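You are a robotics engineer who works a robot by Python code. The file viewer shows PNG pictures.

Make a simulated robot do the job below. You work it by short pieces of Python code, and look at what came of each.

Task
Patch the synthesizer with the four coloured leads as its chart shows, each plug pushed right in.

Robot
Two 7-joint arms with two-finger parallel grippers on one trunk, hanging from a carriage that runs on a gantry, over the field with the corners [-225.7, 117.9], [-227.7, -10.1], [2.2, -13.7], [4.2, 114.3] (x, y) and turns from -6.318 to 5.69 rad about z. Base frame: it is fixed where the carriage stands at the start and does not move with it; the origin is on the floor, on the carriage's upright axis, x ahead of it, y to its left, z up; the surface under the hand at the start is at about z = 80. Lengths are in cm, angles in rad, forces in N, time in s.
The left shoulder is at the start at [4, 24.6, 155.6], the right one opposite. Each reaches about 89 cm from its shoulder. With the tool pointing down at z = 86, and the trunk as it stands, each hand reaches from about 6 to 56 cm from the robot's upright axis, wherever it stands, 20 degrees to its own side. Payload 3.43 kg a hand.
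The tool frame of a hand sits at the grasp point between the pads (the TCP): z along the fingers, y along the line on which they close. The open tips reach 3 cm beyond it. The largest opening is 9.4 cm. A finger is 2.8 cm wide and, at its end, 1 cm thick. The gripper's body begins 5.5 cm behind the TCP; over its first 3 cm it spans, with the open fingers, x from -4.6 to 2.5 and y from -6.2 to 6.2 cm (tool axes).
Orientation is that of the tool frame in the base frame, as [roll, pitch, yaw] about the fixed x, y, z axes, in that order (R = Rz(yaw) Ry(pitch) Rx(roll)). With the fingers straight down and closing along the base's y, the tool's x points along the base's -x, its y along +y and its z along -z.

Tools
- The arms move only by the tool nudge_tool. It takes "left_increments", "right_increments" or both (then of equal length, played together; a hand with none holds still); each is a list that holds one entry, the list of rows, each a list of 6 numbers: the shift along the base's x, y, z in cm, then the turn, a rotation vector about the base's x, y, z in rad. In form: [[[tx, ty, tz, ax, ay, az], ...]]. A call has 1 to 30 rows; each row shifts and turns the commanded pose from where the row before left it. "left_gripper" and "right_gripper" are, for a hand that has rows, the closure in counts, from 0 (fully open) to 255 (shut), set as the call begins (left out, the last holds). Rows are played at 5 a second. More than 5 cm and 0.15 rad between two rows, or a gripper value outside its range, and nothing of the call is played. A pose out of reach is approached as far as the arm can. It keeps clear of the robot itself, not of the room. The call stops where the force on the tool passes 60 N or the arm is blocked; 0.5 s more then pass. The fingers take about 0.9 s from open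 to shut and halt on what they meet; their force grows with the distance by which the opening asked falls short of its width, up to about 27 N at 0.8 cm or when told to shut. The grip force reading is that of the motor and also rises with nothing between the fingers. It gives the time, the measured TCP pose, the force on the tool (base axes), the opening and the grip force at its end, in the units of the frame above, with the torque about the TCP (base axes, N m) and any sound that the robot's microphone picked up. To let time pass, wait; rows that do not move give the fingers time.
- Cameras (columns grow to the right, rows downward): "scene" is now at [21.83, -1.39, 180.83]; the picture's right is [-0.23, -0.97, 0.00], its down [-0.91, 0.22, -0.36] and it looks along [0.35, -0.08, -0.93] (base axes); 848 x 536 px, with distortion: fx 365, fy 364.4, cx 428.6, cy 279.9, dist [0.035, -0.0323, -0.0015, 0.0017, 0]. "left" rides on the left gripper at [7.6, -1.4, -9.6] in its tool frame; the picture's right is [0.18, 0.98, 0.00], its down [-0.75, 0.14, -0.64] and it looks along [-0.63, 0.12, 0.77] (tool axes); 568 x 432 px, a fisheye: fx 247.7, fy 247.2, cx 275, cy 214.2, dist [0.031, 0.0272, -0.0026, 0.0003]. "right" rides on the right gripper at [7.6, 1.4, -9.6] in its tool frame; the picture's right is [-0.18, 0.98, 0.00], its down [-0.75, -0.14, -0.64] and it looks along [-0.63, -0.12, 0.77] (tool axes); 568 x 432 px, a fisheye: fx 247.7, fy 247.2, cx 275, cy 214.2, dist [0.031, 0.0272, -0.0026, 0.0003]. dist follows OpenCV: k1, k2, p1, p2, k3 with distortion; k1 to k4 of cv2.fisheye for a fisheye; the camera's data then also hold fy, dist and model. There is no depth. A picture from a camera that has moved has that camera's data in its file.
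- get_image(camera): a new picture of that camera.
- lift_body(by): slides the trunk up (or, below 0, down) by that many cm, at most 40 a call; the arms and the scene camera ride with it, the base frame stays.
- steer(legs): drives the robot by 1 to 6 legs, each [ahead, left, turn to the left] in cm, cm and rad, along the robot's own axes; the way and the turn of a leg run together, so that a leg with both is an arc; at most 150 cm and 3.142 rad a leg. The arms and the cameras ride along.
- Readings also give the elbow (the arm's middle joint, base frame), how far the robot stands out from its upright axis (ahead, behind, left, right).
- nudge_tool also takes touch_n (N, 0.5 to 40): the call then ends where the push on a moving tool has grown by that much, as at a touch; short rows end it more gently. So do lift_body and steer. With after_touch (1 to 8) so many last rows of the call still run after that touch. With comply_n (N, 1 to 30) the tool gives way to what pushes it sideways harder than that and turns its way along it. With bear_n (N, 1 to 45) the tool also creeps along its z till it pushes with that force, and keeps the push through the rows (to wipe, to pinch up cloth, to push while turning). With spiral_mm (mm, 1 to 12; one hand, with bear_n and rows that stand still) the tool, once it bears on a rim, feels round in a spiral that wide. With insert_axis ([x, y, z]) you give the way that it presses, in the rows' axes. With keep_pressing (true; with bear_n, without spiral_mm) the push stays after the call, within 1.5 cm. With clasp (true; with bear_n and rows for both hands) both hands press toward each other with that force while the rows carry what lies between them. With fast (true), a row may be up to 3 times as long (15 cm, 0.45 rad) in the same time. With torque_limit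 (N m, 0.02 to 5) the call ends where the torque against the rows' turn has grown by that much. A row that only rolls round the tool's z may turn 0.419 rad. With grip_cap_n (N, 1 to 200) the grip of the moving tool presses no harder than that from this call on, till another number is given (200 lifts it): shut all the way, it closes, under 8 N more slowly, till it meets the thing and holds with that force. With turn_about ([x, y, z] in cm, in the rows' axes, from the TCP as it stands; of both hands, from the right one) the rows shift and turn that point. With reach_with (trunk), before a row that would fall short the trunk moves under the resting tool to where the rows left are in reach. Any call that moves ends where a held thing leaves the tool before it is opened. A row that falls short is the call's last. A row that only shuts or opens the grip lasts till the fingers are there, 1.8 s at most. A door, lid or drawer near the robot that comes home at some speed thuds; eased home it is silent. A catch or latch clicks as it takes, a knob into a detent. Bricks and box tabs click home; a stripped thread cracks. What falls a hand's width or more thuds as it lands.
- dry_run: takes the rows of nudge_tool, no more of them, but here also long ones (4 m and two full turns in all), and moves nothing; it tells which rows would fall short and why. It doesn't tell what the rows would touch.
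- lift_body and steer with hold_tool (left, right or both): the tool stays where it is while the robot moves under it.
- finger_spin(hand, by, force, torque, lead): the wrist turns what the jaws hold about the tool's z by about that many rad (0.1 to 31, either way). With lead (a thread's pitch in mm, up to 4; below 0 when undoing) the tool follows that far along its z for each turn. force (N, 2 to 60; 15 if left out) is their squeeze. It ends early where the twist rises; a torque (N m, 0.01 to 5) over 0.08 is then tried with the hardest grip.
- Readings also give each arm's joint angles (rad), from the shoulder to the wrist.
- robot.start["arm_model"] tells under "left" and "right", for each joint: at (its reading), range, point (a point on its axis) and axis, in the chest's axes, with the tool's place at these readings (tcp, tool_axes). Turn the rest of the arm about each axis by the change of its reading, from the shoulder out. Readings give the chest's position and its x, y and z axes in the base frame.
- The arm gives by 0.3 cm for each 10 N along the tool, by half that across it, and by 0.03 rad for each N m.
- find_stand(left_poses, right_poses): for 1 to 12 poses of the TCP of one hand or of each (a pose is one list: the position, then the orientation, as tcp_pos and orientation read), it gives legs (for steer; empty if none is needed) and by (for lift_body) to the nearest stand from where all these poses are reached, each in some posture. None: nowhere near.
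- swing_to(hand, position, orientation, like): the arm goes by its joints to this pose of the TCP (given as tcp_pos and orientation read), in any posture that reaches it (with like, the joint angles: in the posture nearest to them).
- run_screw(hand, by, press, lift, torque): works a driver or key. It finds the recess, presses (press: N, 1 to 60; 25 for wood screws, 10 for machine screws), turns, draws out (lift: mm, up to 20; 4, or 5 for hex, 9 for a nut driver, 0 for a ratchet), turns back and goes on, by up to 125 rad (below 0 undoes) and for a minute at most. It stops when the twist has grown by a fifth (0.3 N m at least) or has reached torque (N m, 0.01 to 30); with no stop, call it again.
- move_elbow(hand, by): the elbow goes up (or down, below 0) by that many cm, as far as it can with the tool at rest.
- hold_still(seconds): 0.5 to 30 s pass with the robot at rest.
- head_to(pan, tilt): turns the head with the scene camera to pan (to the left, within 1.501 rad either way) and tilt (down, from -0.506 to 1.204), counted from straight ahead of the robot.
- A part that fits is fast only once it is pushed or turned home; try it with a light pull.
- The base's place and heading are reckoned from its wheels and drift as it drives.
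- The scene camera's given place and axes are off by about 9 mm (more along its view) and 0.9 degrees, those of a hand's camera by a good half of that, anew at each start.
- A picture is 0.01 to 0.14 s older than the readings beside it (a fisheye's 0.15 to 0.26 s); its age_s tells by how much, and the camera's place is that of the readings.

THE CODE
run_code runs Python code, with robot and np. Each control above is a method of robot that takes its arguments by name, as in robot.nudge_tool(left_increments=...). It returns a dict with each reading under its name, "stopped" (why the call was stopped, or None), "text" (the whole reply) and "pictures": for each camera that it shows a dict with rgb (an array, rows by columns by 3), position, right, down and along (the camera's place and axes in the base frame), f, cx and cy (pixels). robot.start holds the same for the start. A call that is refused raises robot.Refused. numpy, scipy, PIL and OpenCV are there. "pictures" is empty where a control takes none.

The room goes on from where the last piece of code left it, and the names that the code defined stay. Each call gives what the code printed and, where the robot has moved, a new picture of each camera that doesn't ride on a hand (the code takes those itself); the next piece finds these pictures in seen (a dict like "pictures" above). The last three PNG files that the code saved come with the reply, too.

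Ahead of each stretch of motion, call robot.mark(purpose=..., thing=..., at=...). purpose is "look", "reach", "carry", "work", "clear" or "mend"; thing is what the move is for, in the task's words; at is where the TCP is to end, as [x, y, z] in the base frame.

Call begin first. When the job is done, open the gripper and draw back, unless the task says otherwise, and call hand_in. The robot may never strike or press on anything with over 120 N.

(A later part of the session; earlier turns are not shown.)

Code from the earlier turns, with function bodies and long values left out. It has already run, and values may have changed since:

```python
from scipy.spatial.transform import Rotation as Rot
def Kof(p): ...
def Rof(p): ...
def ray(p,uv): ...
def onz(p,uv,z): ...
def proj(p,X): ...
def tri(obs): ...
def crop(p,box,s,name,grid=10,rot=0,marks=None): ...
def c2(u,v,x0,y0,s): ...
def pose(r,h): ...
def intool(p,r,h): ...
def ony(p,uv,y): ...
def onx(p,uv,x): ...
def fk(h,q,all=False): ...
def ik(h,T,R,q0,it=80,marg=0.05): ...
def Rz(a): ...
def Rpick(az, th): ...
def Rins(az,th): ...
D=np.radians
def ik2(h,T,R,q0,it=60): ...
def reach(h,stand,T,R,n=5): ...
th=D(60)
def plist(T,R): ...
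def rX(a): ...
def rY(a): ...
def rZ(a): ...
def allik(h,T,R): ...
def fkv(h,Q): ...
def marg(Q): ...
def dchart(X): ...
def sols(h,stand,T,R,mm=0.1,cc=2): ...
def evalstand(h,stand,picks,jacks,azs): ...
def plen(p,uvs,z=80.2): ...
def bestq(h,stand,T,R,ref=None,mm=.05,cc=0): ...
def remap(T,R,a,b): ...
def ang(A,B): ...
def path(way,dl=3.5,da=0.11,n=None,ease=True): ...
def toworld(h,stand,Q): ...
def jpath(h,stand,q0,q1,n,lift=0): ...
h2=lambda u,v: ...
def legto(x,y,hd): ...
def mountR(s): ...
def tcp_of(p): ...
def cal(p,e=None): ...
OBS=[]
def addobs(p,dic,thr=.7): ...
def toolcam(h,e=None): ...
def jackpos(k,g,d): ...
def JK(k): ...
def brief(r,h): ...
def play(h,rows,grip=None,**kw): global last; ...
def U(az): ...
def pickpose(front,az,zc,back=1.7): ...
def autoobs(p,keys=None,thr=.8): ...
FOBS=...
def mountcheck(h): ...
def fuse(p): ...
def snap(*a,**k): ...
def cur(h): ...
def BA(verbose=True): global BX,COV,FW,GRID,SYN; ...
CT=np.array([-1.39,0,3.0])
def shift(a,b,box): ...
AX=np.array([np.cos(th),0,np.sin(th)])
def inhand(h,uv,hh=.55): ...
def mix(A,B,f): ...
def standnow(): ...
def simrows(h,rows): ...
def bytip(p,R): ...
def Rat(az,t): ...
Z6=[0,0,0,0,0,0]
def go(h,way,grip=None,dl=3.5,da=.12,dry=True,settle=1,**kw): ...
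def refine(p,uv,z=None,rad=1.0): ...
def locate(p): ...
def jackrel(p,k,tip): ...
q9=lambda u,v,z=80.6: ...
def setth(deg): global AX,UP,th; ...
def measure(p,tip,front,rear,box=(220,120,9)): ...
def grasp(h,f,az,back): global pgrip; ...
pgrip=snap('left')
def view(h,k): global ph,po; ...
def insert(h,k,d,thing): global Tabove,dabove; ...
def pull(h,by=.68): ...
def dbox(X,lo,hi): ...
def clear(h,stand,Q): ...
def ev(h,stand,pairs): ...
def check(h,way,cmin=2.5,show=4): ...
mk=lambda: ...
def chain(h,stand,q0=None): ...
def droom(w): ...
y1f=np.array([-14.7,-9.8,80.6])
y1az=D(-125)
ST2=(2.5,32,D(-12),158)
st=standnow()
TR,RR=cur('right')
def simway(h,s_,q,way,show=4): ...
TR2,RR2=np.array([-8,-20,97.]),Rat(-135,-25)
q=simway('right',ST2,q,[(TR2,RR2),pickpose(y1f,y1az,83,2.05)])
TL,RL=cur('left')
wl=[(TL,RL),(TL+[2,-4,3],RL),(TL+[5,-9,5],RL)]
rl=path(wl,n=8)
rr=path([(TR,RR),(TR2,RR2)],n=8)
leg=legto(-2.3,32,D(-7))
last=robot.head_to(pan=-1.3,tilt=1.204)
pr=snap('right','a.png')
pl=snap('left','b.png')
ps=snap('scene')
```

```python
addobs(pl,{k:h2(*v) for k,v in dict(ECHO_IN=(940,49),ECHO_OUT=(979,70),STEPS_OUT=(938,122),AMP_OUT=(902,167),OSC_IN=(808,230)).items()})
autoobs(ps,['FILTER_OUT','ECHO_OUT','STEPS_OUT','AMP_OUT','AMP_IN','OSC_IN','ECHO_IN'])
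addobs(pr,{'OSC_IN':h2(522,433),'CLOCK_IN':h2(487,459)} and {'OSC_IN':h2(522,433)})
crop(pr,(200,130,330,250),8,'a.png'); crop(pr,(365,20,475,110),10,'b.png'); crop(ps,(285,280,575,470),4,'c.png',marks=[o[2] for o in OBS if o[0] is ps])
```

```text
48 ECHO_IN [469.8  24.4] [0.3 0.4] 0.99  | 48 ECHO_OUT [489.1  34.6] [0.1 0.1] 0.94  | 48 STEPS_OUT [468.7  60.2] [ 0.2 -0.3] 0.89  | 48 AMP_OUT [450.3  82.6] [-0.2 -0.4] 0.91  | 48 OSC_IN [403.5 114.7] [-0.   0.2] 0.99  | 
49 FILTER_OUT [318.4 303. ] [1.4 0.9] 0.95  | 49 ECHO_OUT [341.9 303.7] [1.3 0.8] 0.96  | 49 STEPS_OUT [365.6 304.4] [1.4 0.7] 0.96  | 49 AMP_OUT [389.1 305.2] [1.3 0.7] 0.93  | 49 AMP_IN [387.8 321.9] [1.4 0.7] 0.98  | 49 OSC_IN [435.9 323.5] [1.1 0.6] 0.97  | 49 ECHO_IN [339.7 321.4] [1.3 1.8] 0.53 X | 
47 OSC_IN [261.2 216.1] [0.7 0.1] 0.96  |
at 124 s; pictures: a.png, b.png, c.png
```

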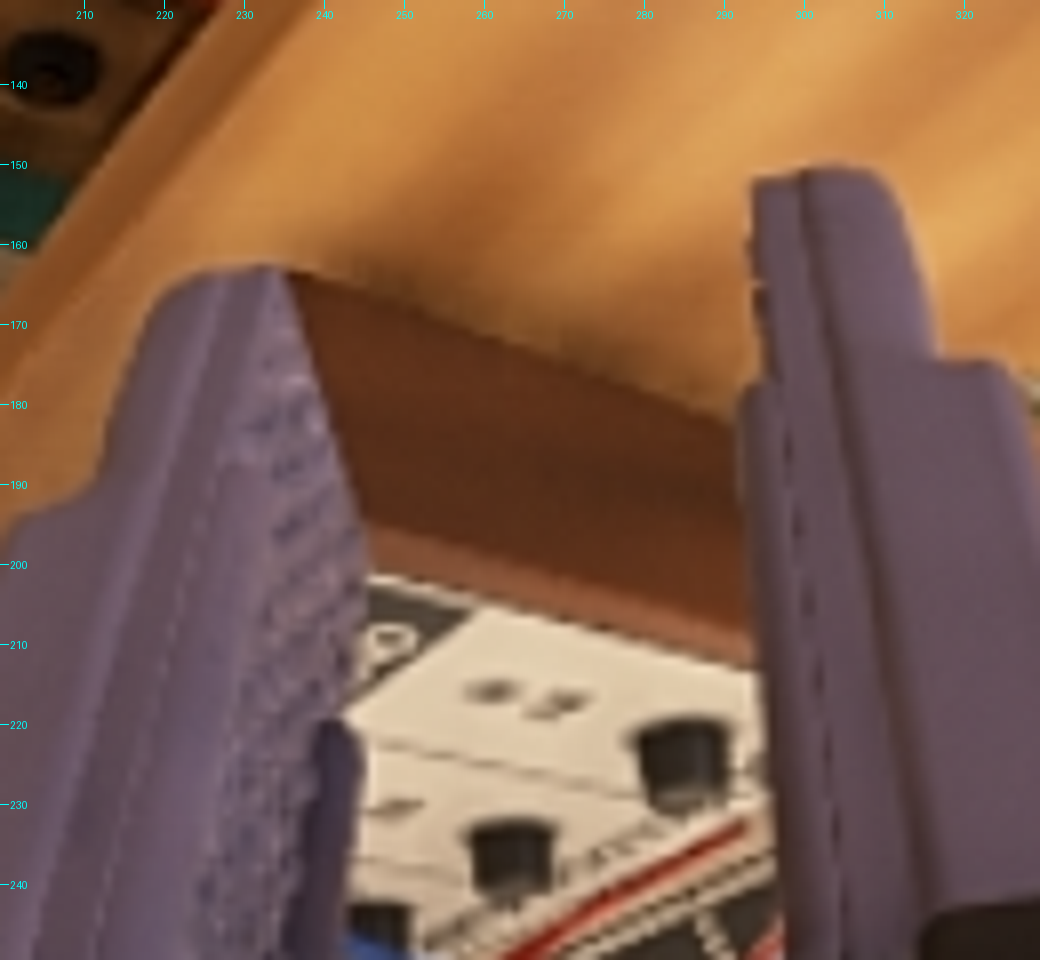

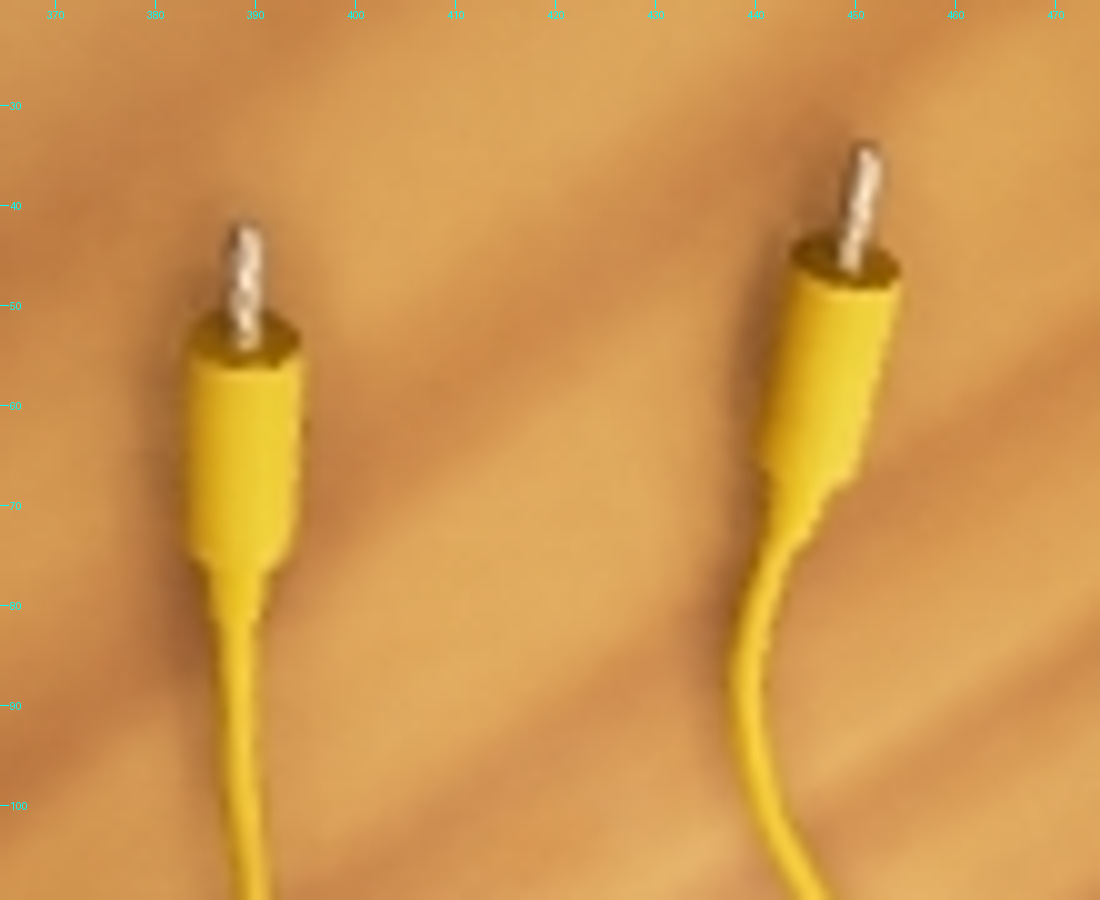

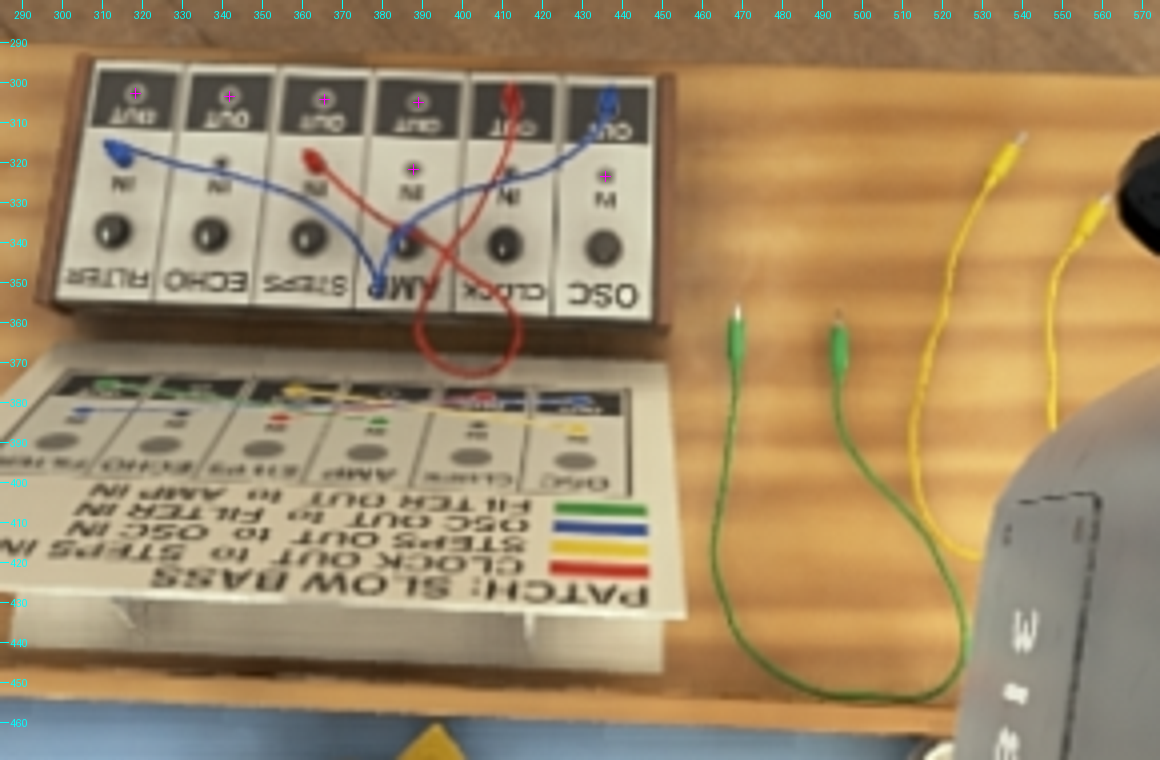

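```python
FOBS+=[('right',-1.68,1,c2(283,268,200,130,8)),('right',-1.68,-1,c2(372,570,200,130,8)),('right',1.68,1,c2(752,181,200,130,8))]
BA(False)
y1f,y1az=measure(pr,(246,218),(245,340),(240,545),(365,20,10)); y2f,y2az=measure(pr,(870,140),(846,264),(806,472),(365,20,10))
g1f,g1az=measure(ps,(738,303),(737,320),(736,357),(285,280,4)); g2f,g2az=measure(ps,(839,310),(839,326),(840,364),(285,280,4))
sc=cal(ps); print('chart',onz(sc,c2(666,364,285,280,4),80.3),onz(sc,c2(686,618,285,280,4),106.7),onz(sc,c2(663,671,285,280,4),80.3))
setth(57); T0,R0=cur('right'); T,R=pickpose(g1f+[-1.0,0,0],D(-86),83,2.05)
way=[(np.array([-2,-6,94.]),Rat(-100,22)),(T+[-2,-1,3.5],Rat(-87,52)),(T,R)]
def handpts(T,R):
    P_=[[x,y,z] for x in (-2.5,0,2.5) for y in (-4.65,4.65) for z in np.linspace(-5.4,-10.8,6)]+[[x,y,z] for x in (5,7.6,9.5) for y in (-3.5,3.5) for z in (-9,-13)]
    return T+np.array(P_)@R.T
def handclear(h,way):
    T,R=cur(h); o=[]
    for r_ in path([(T,R)]+way):
        T=T+r_[:3]; R=Rot.from_rotvec(r_[3:]).as_matrix()@R; o.append([droom(handpts(T,R)).min(),droom(T-19*R[:,2])-5.6])
    return np.array(o)
s=check('right',way,cmin=1); print(handclear('right',way).T.round(1))
print(robot.dry_run(right_increments=[path([cur('right')]+way,n=28).tolist()+[[1,0,-3.3,0,0,0]]])['text'])
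```

```text
{'left': array([-0.445,  0.327,  0.957,  0.003,  0.002, -0.005]), 'right': array([ 0.424,  0.037, -0.421, -0.005, -0.   , -0.001]), 'scene': array([ 0.077, -0.659,  1.157,  0.002, -0.01 ,  0.012])} 
grid [85.499  6.598  4.806] finger [1.371 2.979 0.085] syn [[30.883, -8.253, -0.018], [30.926, -8.238, -0.018], [30.913, -8.281, -0.018]]
front [-14.768  -9.572  80.61 ] az -126.0 barrel 2.63 pin 1.43
front [-20.362  -5.424  80.61 ] az -125.3 barrel 2.73 pin 1.48
front [ 5.125  3.28  80.61 ] az -93.4 barrel 2.5 pin 1.17
front [-1.84   3.548 80.61 ] az -91.7 barrel 2.55 pin 1.09
chart [10.   6.3 80.3] [ 10.267  21.539 106.7  ] [10.275 25.339 80.3  ]
18
[[  0.08   1.44  -1.74   1.56   0.3    0.23   0.52   0.    23.2  -11.2  -26.54 150.45]
 [  0.16   1.41  -1.72   1.82   0.07  -0.34   0.27   0.    23.09 -10.31 -26.54 149.63]
 [  0.21   1.17  -1.7    1.89  -0.12  -0.97   0.15   0.    21.64  -7.7  -24.2  142.34]
 [  0.16   0.76  -1.67   1.71  -0.28  -1.56   0.15   0.    13.37  -4.47 -15.65 131.55]
 [  0.15   0.27  -1.75   1.1   -0.28  -1.78   0.11   0.     1.13  -0.3   -1.3  124.88]]
[  0.15   0.2   -1.76   0.98  -0.27  -1.74   0.1    0.     0.32   0.32   0.92 124.55]
Traceback (most recent call last):
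  File "code66", line 17, in <module>
    s=check('right',way,cmin=1); print(handclear('right',way).T.round(1))
  File "code50", line 6, in check
    rows=path([cur(h)]+way); s=simrows(h,rows); print(len(rows)); print(s[::show].round(2),s[-1].round(2),sep='\n'); assert s[:,8].min()>cmin and s[:,7].max()<.01,(s[:,8].min(),s[:,7].max()); return s
                                                                                                                            ^^^^^^^^^^^^^^^^^^^^^^^^^^^^^^^^^^^^^^
AssertionError: (np.float64(0.317103261496654), np.float64(0.00041039182422650017))
at 124 s; pictures: none, as the robot has not moved
```

```python
st=standnow()
for thd,a in [(57,-86),(54,-84)]:
    setth(thd); T,R=pickpose(g1f,D(a),80,2.05); Q=sols('right',st,T,R,0,-10); Q=Q[np.argsort(Q[:,6])]; Wd=toworld('right',st,Q)[0]
    print(np.c_[Q,clear('right',st,Q),Wd[:,1],Wd[:,2],Wd[:,3]][::7].round(2))
```

```text
[[  0.1   -0.36   0.95   0.07   0.89   1.05  -2.41  -2.73   3.84  13.65 125.75   8.22  23.77  99.5    3.75  22.98  93.15]
 [ -0.06  -0.25  -1.54   0.07   0.89  -1.15  -0.99  -0.74  -2.13  16.98 125.99  -2.23  23.06  98.18   3.75  22.98  93.15]
 [  0.01  -0.03  -1.78   0.47   0.79  -1.46  -0.85   4.12  -2.65   9.79 124.29  -1.93  20.54  97.93   3.75  22.98  93.15]
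 [  0.07   0.05  -1.84   0.63   0.53  -1.56  -0.6    4.89  -1.43   6.6  124.09  -0.41  19.23  98.6    3.75  22.98  93.14]
 [  0.12   0.09  -1.83   0.73   0.14  -1.61  -0.25   2.21  -0.02   4.77 124.19   2.12  18.51  99.35   3.75  22.98  93.15]
 [  0.14   0.09  -1.8    0.73  -0.15  -1.6    0.     0.29   0.85   4.78 124.29   4.06  18.51  99.55   3.75  22.98  93.15]
 [  0.17   0.02  -1.78   0.63  -0.54  -1.56   0.35  -1.92   2.25   6.65 124.49   6.69  19.25  99.35   3.75  22.98  93.14]
 [  0.19  -0.08  -1.85   0.47  -0.79  -1.46   0.6   -2.92   3.38   9.8  124.94   8.28  20.54  99.03   3.75  22.98  93.15]
 [  0.14  -0.29  -2.1    0.07  -0.89  -1.15   0.73  -2.66   2.51  16.98 126.49   8.52  23.06  99.33   3.75  22.98  93.15]]
[[  0.08  -0.37   0.63   0.05   1.07   0.8   -2.18  -1.72   4.1   14.58 126.05   7.46  25.18  99.84   3.14  22.21  94.05]
 [ -0.09  -0.15  -1.48   0.28   1.09  -1.1   -1.22   1.52  -3.79  14.03 125.09  -3.54  22.96  98.05   3.14  22.21  94.05]
 [ -0.04  -0.04  -1.68   0.45   1.    -1.31  -1.1    3.96  -3.93  10.38 124.37  -3.52  21.11  98.     3.14  22.21  94.05]
 [  0.02   0.05  -1.82   0.61   0.83  -1.47  -0.9    5.79  -2.91   6.99 124.06  -2.69  19.4   98.44   3.14  22.21  94.05]
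 [  0.09   0.11  -1.88   0.75   0.56  -1.56  -0.63   5.31  -1.47   4.26 124.1   -1.05  18.13  99.24   3.14  22.21  94.05]
 [  0.14   0.15  -1.86   0.83   0.2   -1.59  -0.3    2.89  -0.14   2.72 124.3    1.31  17.47  99.99   3.14  22.21  94.04]
 [  0.17   0.14  -1.82   0.83  -0.21  -1.59   0.05   0.18   1.06   2.79 124.42   4.02  17.56 100.26   3.14  22.21  94.04]
 [  0.19   0.09  -1.81   0.75  -0.56  -1.56   0.37  -2.03   2.27   4.36 124.5    6.35  18.33 100.03   3.14  22.21  94.05]
 [  0.21  -0.01  -1.87   0.61  -0.85  -1.46   0.65  -2.78   3.6    7.33 124.77   8.12  19.78  99.56   3.14  22.21  94.05]
 [  0.22  -0.12  -2.01   0.44  -1.01  -1.3    0.84  -3.73   4.3   10.75 125.27   8.88  21.52  99.31   3.14  22.21  94.06]
 [  0.2   -0.23  -2.2    0.28  -1.09  -1.1    0.96  -3.19   3.8   14.23 125.89   8.77  23.29  99.36   3.14  22.21  94.05]
 [ -0.05  -0.35   1.99   0.09  -1.08   0.75   1.9    0.81  -3.74  15.06 125.36  -2.26  25.25  98.82   3.14  22.21  94.05]]
at 124 s; pictures: none, as the robot has not moved
```

```python
setth(55); T,R=pickpose(g1f+[-.7,0,0],D(-84),82.6,2.1); Tf,Rf=pickpose(g1f,D(-85),80,2.1)
for w in ([(np.array([-2,-8,93.]),Rat(-70,5)),(T+[-2,-2,4],Rat(-65,42))],
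          [(np.array([-2,-6,93.]),Rat(-60,0)),(T+[-2,-2,3],Rat(-55,35))],
          [(np.array([-3,-12,94.]),Rat(-70,-15)),(T+[-2,-3,4],Rat(-70,25))]):
    way=w+[(T,R)]
    try: s=check('right',way+[(Tf,Rf)],cmin=1,show=5)
    except AssertionError as e: print(e)
    print(handclear('right',way+[(Tf,Rf)]).T.round(1)[:,-8:])
```

```text
25
[[  0.07   1.43  -1.74   1.53   0.31   0.26   0.52   0.    23.18 -11.19 -26.5  150.24]
 [  0.18   1.41  -1.74   1.7    0.07  -0.07   0.05   0.    23.1  -10.23 -26.59 149.73]
 [  0.24   1.28  -1.76   1.81  -0.02  -0.53  -0.35   0.    22.38  -8.44 -25.53 145.48]
 [  0.25   0.87  -2.     1.75   0.6   -1.17  -0.86   0.    18.7   -4.61 -18.92 134.55]
 [  0.26   0.29  -2.28   1.2    1.01  -1.7   -0.94   0.    10.26   1.37  -3.01 125.47]]
[  0.04   0.04  -1.83   0.61   0.76  -1.5   -0.82   0.     5.72  -2.44   7.   124.07]
[[7.6 6.5 5.4 4.2 3.3 2.5 1.6 1. ]
 [9.4 8.3 7.2 5.9 5.1 4.6 4.5 4.5]]
28
[[  0.07   1.43  -1.74   1.53   0.31   0.27   0.52   0.    23.18 -11.2  -26.5  150.27]
 [  0.18   1.43  -1.74   1.69   0.07   0.     0.03   0.    23.16 -10.36 -26.67 150.17]
 [  0.25   1.31  -1.75   1.81  -0.07  -0.38  -0.38   0.    22.59  -8.69 -25.91 146.58]
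 [  0.23   1.04  -1.85   1.82   0.2   -0.89  -0.8    0.    20.5   -6.38 -22.17 138.72]
 [  0.27   0.41  -2.3    1.34   1.13  -1.43  -1.2    0.    12.36   0.19  -7.05 126.67]
 [  0.09   0.13  -2.01   0.83   1.04  -1.65  -1.03   0.     7.48  -2.     3.56 124.12]]
[  0.01   0.02  -1.8    0.56   0.83  -1.46  -0.89   0.     5.18  -2.85   8.02 124.12]
[[5.9 5.1 4.4 3.7 3.1 2.4 1.6 1. ]
 [8.6 7.4 6.4 5.6 5.  4.6 4.5 4.5]]
27
[[  0.07   1.43  -1.74   1.52   0.31   0.28   0.52   0.    23.17 -11.19 -26.49 150.22]
 [  0.22   1.42  -1.74   1.59  -0.01   0.2    0.05   0.    23.15 -10.06 -26.72 150.09]
 [  0.33   1.33  -1.74   1.67  -0.27  -0.06  -0.35   0.    22.73  -8.04 -26.36 147.56]
 [  0.27   1.08  -1.79   1.82  -0.04  -0.82  -0.46   0.    20.8   -5.85 -22.93 139.77]
 [  0.29   0.55  -2.04   1.53   0.46  -1.47  -0.59   0.    11.23  -0.03 -11.11 128.62]
 [  0.13   0.17  -1.91   0.88   0.44  -1.65  -0.49   0.     4.52  -0.59   2.23 124.31]]
[  0.1    0.11  -1.86   0.76   0.41  -1.58  -0.49   0.     4.1   -0.87   4.18 124.14]
[[5.5 4.6 4.1 3.4 2.8 2.3 1.6 1. ]
 [7.  5.5 4.4 3.9 3.9 4.3 4.5 4.5]]
at 124 s; pictures: none, as the robot has not moved
```

```python
way=[(np.array([-2,-8,93.]),Rat(-72,4)),(T+[-2,-2,4],Rat(-66,41)),(T,R)]
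print(robot.dry_run(right_increments=[path([cur('right')]+way+[(Tf-[0,0,.4],Rf)],n=30).tolist()])['text'])
robot.mark(purpose='reach',thing='green lead, first plug',at=Tf.tolist())
go('right',way,settle=3)
pr=snap('right','a.png'); crop(pr,(215,130,335,250),9,'b.png'); ps=snap('scene'); crop(ps,(420,330,560,480),7,'c.png')
```

```text
every row is in reach
t 128.8 stopped None | {'tcp_pos': [3.96, 7.03, 85.39], 'orientation': [3.141, -0.959, -1.466], 'wrist_force': [0.3, -0.3, -0.2], 'mean force': [0.28, 0.19, -0.05], 'wrist_torque': [-0.04, 0.0, -0.01], 'opening': 3.36, 'grasp_force': 0.0, 'joint angles': [0.119, 0.162, -1.983, 0.885, 0.761, -1.677, -0.761], 'elbow': [-1.02, 2.28, 124.3]} chest [-1.11, 30.49, 158.05]
   >> stops so far: 1
at 129 s; pictures: scene, a.png, b.png, c.png
```

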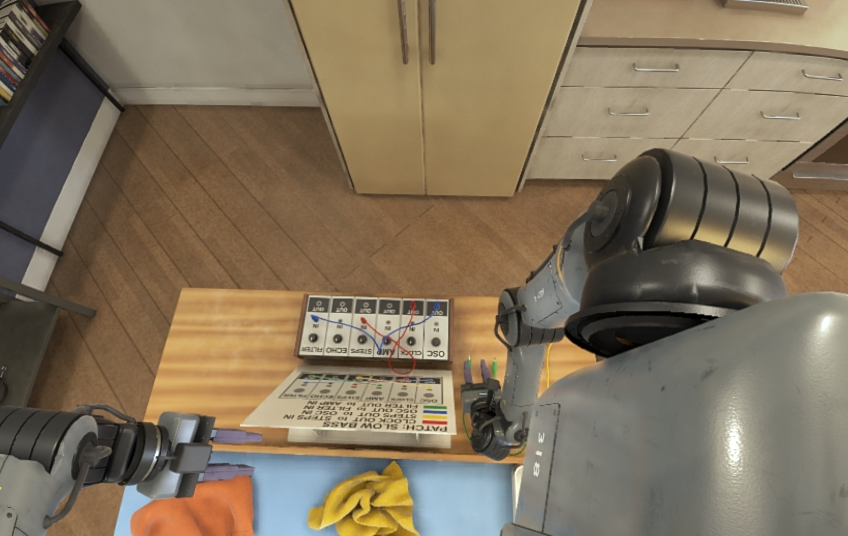

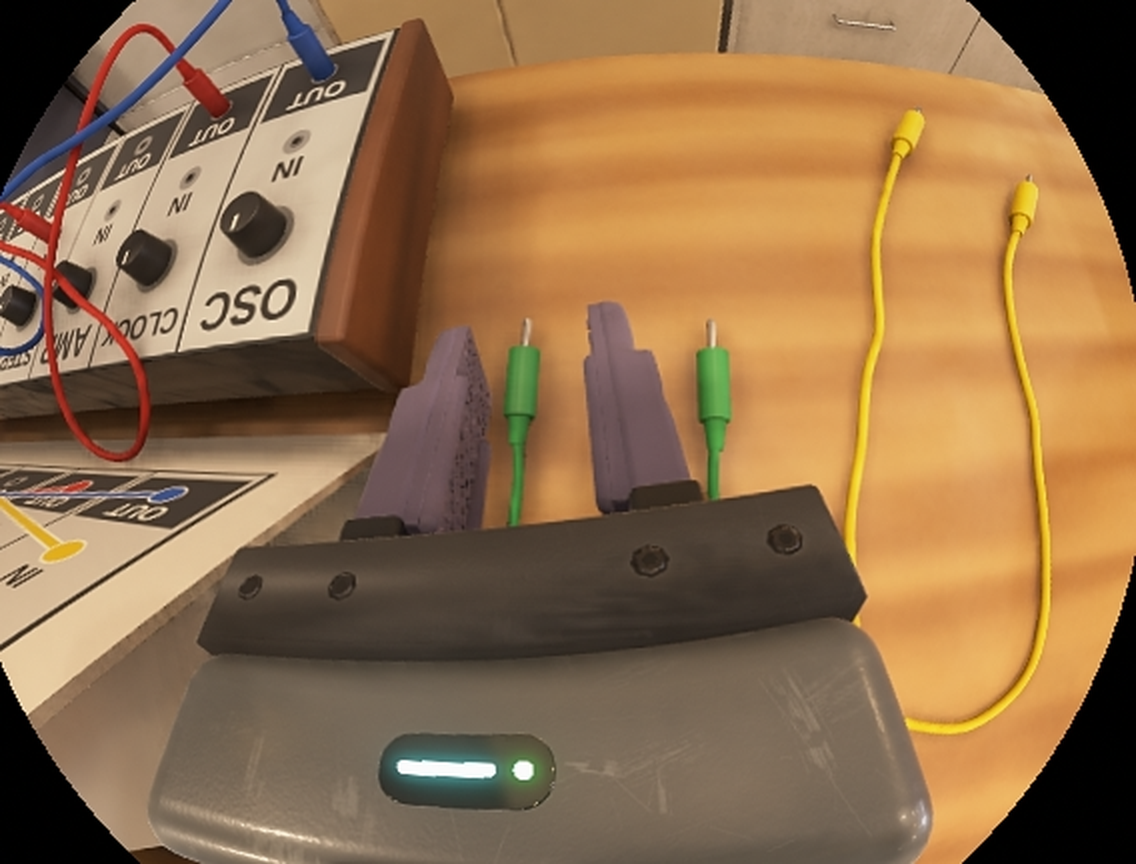

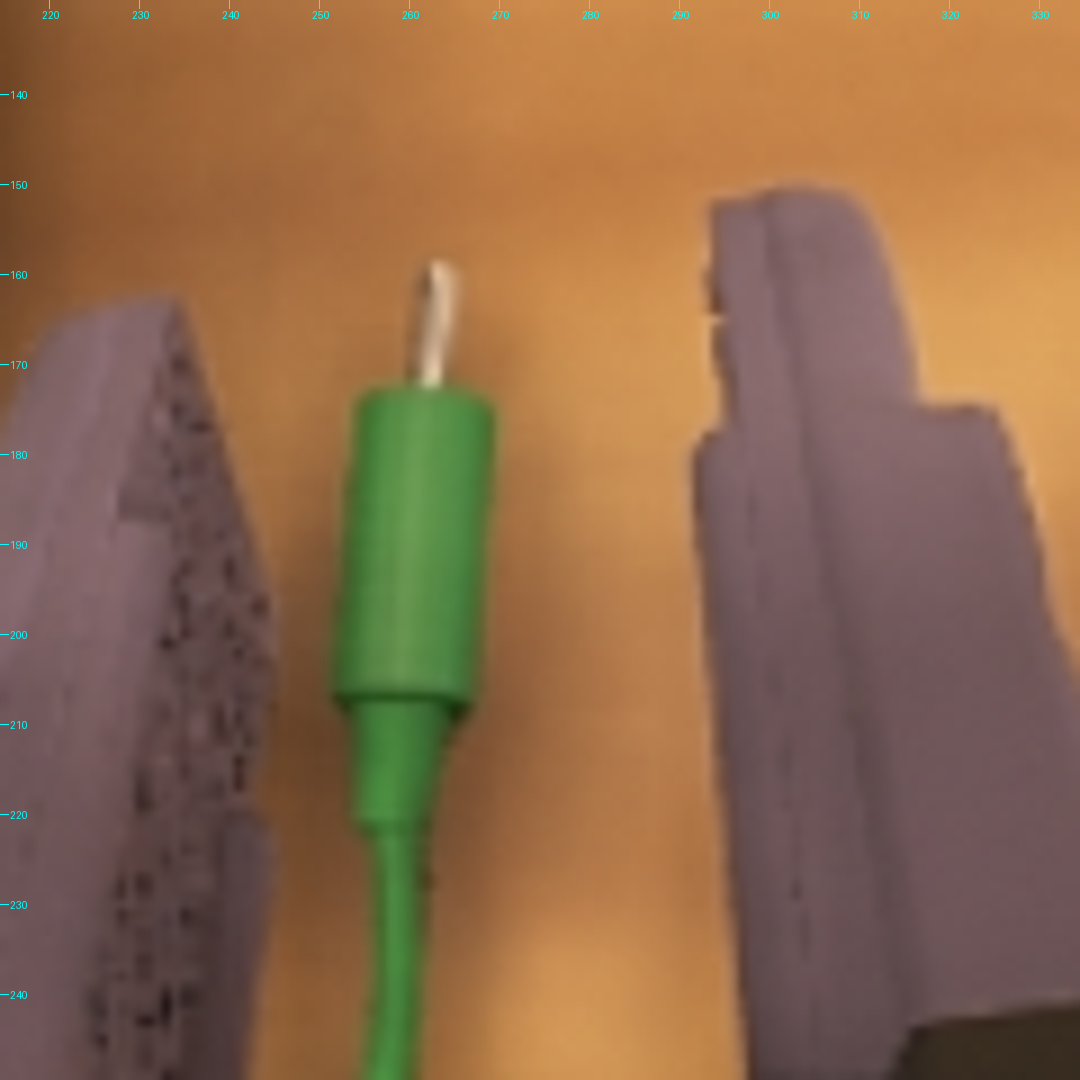

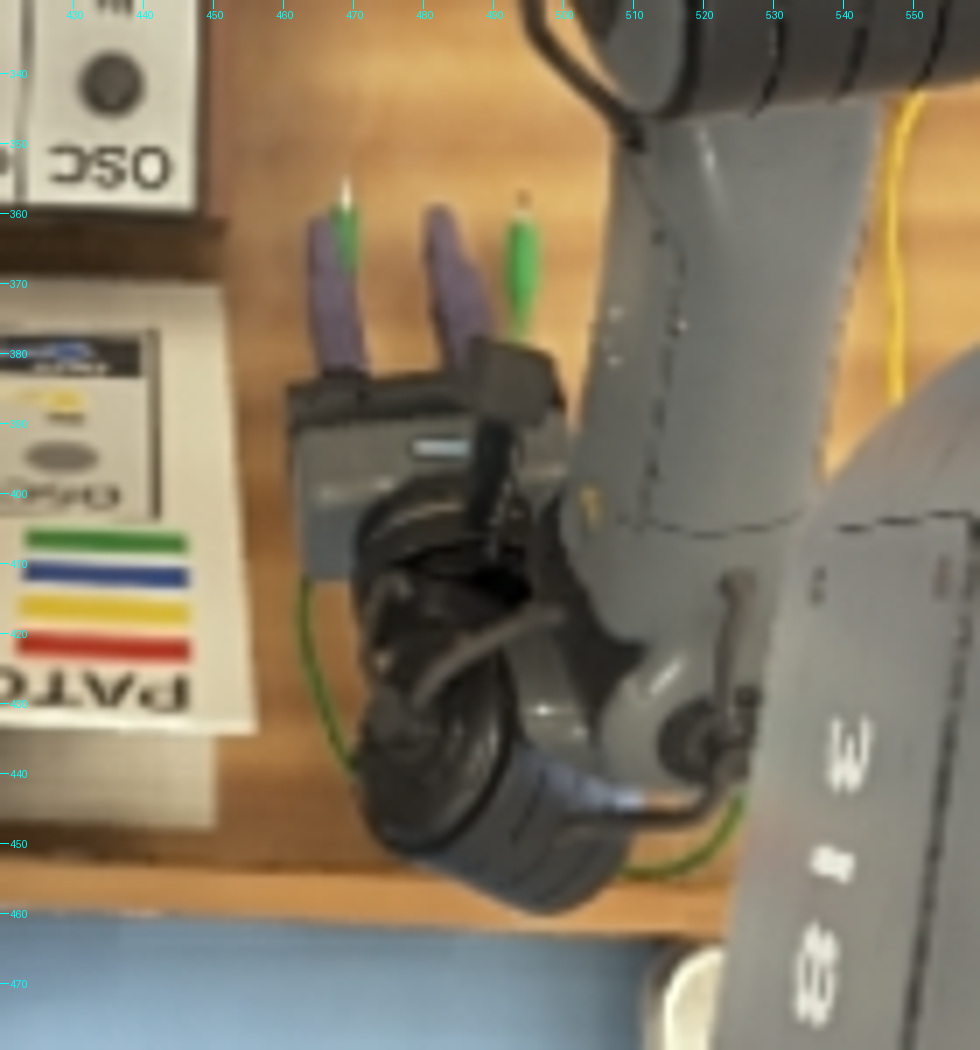

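```python
autoobs(pr,['OSC_IN','CLOCK_IN','AMP_IN','AMP_OUT','STEPS_OUT']); BA(False)
f,az=measure(pr,(441,259),(427,406),(403,703),(215,130,9))
g2f,g2az=measure(pr,(711,319),(713,351),(715,419),(0,0,2))
az2=max(az+D(3),D(-90.5)); T,R=pickpose(f,az2,80,2.1); print(np.degrees(az2),handclear('right',[(T,R)]).T.round(2))
assert handclear('right',[(T,R)])[:,0].min()>.3
grasp('right',f,az2,2.1); crop(pgrip,(210,110,330,230),9,'b.png'); ps=snap('scene'); crop(ps,(420,330,560,480),7,'c.png')
```

```text
50 OSC_IN [147.7  70.2] [-0.1 -1.1] 0.96  | 50 CLOCK_IN [94.5 88.4] [ 0.2 -1. ] 0.96  | 50 AMP_IN [ 55.8 104.7] [ 0.3 -0.8] 0.95  | 50 AMP_OUT [71.2 72.2] [ 0.3 -0.6] 0.83  | 50 STEPS_OUT [41.4 87.6] [ 0.4 -0.6] 0.73 X | 
{'left': array([-0.446,  0.335,  0.95 ,  0.003,  0.002, -0.005]), 'right': array([ 0.438,  0.046, -0.425, -0.005, -0.001, -0.   ]), 'scene': array([ 0.051, -0.65 ,  1.148,  0.003, -0.009,  0.011])} 
grid [85.509  6.599  4.805] finger [1.37  2.969 0.085] syn [[30.885, -8.256, -0.018], [30.929, -8.24, -0.018], [30.932, -8.345, -0.017]]
front [ 5.344  2.968 80.61 ] az -93.8 barrel 2.59 pin 1.38
front [-1.647  3.375 80.61 ] az -93.8 barrel 2.59 pin 1.31
-90.5 [[1.07 0.23]
 [3.72 3.24]]
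Traceback (most recent call last):
  File "code70", line 6, in <module>
    assert handclear('right',[(T,R)])[:,0].min()>.3
           ^^^^^^^^^^^^^^^^^^^^^^^^^^^^^^^^^^^^^^^^
AssertionError
at 129 s; pictures: none, as the robot has not moved
```

```python
az2=D(-89); T,R=pickpose(f,az2,80,2.1); print(handclear('right',[(T,R)]).T.round(2))
grasp('right',f,az2,2.1); crop(pgrip,(210,110,330,230),9,'b.png'); ps=snap('scene'); crop(ps,(420,330,560,480),7,'c.png')
```

```text
[[0.35]
 [3.52]]
t 131.7 stopped stopped in row 12 (right hand): the force on the tool changed by as much as was asked; the commanded pose now lies on the row's line, as far along as the tool got | {'tcp_pos': [5.31, 6.8, 82.95], 'orientation': [3.138, -0.963, -1.551], 'wrist_force': [-1.2, -0.1, 0.8], 'wrist_torque': [-0.01, -0.02, 0.01], 'opening': 3.31, 'grasp_force': 0.1, 'joint angles': [0.059, 0.063, -1.775, 0.658, 0.637, -1.536, -0.709], 'elbow': [-1.88, 6.33, 124.18]} chest [-1.12, 30.49, 158.05]
   >> stops so far: 1
   >> stopped in row 12 (right hand): the force on the tool changed by as much as was asked; the commanded pose now lies on the row's line, as far along as the tool got
corner [ 5.356  5.138 80.083]
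t 132.4 stopped None | {'tcp_pos': [5.33, 6.8, 82.95], 'orientation': [3.138, -0.963, -1.551], 'wrist_force': [0.7, -0.5, 0.5], 'mean force': [0.0, 0.24, 0.1], 'wrist_torque': [0.02, 0.03, 0.0], 'opening': 1.06, 'grasp_force': 26.8, 'joint angles': [0.059, 0.063, -1.775, 0.656, 0.637, -1.536, -0.709], 'elbow': [-1.88, 6.33, 124.18]} chest [-1.11, 30.49, 158.05]
   >> stops so far: 1
corner [ 5.376  5.132 80.084] tilt 55.163000986578126
at 132 s; pictures: scene, b.png, c.png
```

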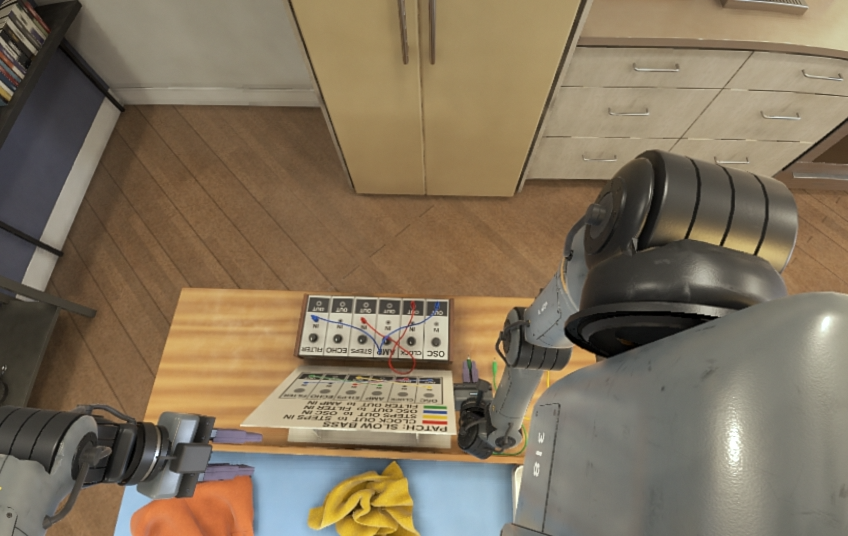

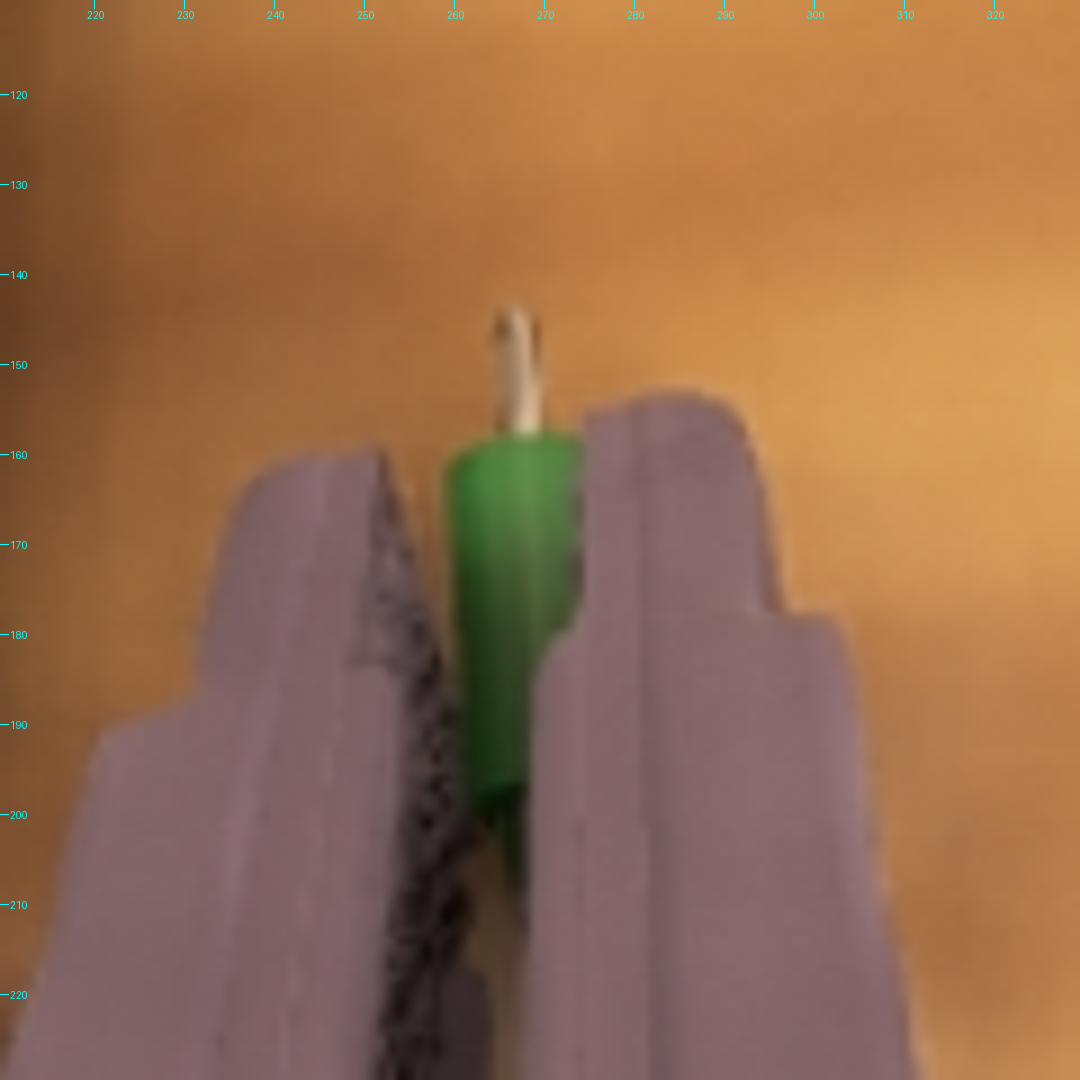

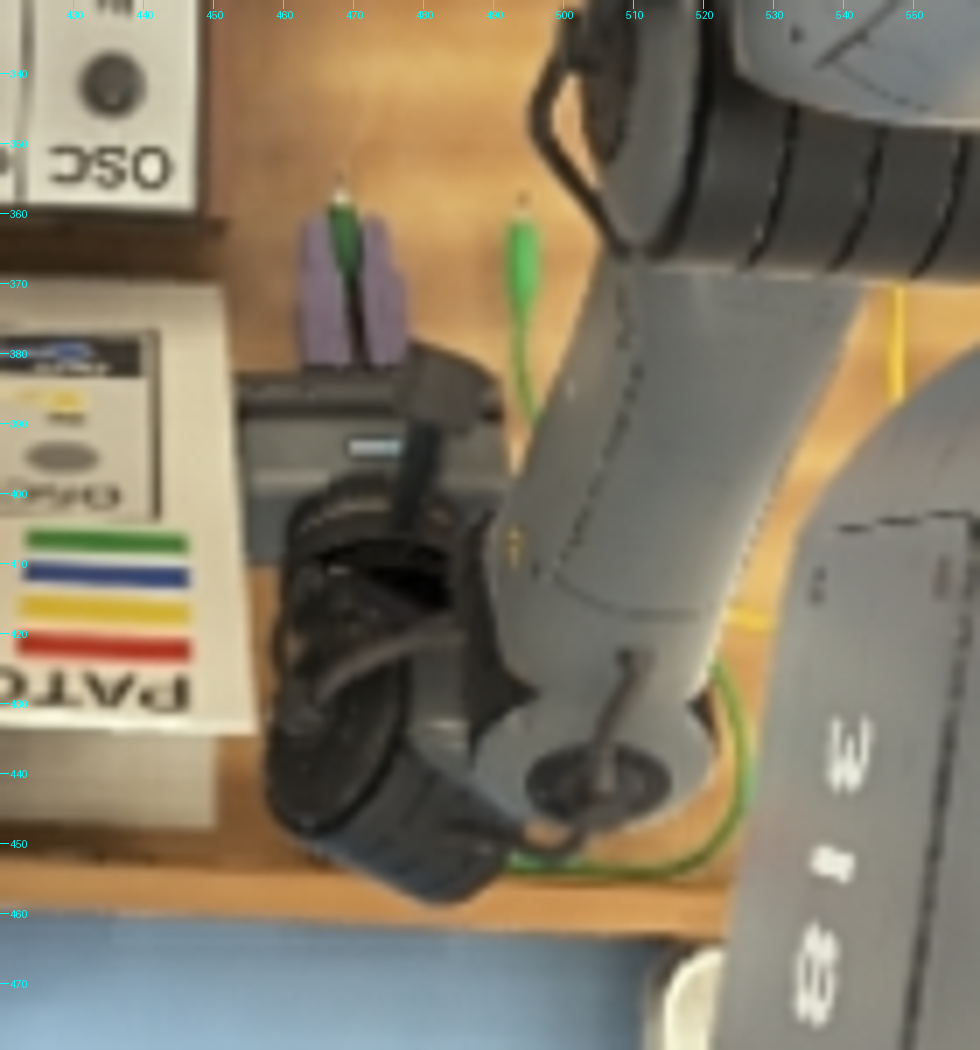

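```python
tipT=inhand('right',c2(517,304,210,110,9),.53); print(tipT,(tipT-CT)@AX,inhand('right',c2(524,434,210,110,9),.53))
T0,R0=cur('right'); tip0=T0+R0@tipT; J=JK('AMP_IN'); RI=Rins(D(-91),th)
way=[bytip(tip0+[-1.5,-1.5,1.5],Rat(-87,53)),bytip([3,-12,86.5],Rat(-88,25)),bytip([9,-21,90],Rat(-90,-10)),bytip([22,-21,91],Rat(-91,-30)),bytip(J+[0,-8,4.5],RI),bytip(J+[0,-.8,3],RI),bytip(J+[0,0,1.0],RI)]
s=check('right',way); print(handclear('right',way).T.round(1))
print(robot.dry_run(right_increments=[path([cur('right')]+way,n=28).tolist()+[[0,0,-3.2,0,0,0]]])['text'])
def view(h,k):
    global ph,ps
    ph=snap(h,'a.png'); ps=snap('scene'); J=JK(k)
    crop(ph,(210,100,330,220),9,'b.png',marks=[proj(cal(ph),J),proj(toolcam(h),tipT)])
    T,R=tcp_of(ph); print('by readings',J-(T+R@tipT)); crop(ps,(285,260,585,470),4,'c.png')
robot.mark(purpose='carry',thing='green lead, first plug to AMP IN',at=way[-1][0].tolist())
go('right',way,settle=3); view('right','AMP_IN')
```

```text
[1.082 0.071 5.607] 3.553162411218332 [0.44  0.019 4.69 ]
23
[[  0.07   0.14  -1.83   0.78   0.71  -1.58  -0.75   0.     5.5   -1.93   3.68 124.11]
 [ -0.01   0.75  -1.54   1.56   0.71  -1.32  -0.95   0.    15.62  -8.47 -14.43 131.09]
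 [ -0.51   1.02  -0.51   1.75  -0.42  -0.79  -0.53   0.    20.63 -16.64 -19.88 140.02]
 [ -0.24   1.04  -0.37   1.41  -0.97  -0.22  -0.49   0.    20.91 -11.58 -21.73 139.67]
 [  0.69   0.65  -0.94   0.24  -1.34   0.19  -0.92   0.    16.07  11.19 -17.04 137.16]
 [  0.45   0.59  -0.61   0.68  -1.3   -0.08  -0.65   0.    15.32   7.08 -14.84 132.9 ]]
[  0.47   0.52  -0.65   0.57  -1.25  -0.07  -0.71   0.    14.28   8.51 -13.01 132.11]
[[ 1.3  2.4  3.   5.2  7.   8.5  9.9 11.2 12.4 13.6 14.8 16.1 17.  17.8 18.4 18.9 18.9 17.3 15.1 13.  11.4 10.1  8.7]
 [ 3.3  2.5  2.1  4.7  8.9 13.3 17.6 20.1 21.2 22.1 23.2 24.3 25.2 26.  26.6 27.1 27.  25.4 23.2 21.3 19.4 17.9 16.4]]
every row is in reach
t 137.8 stopped None | {'tcp_pos': [27.65, -8.08, 91.71], 'orientation': [-3.141, 0.609, -1.588], 'wrist_force': [0.1, -0.4, -0.2], 'mean force': [0.01, -0.01, -0.25], 'wrist_torque': [-0.01, -0.03, 0.05], 'opening': 1.07, 'grasp_force': 26.7, 'joint angles': [0.552, 0.616, -1.094, 0.709, -1.079, 0.243, -0.454], 'elbow': [8.6, -15.2, 133.81]} chest [-1.11, 30.49, 158.08]
   >> stops so far: 1
by readings [ 0.08  -0.072 -1.021]
at 138 s; pictures: scene, a.png, b.png, c.png
```

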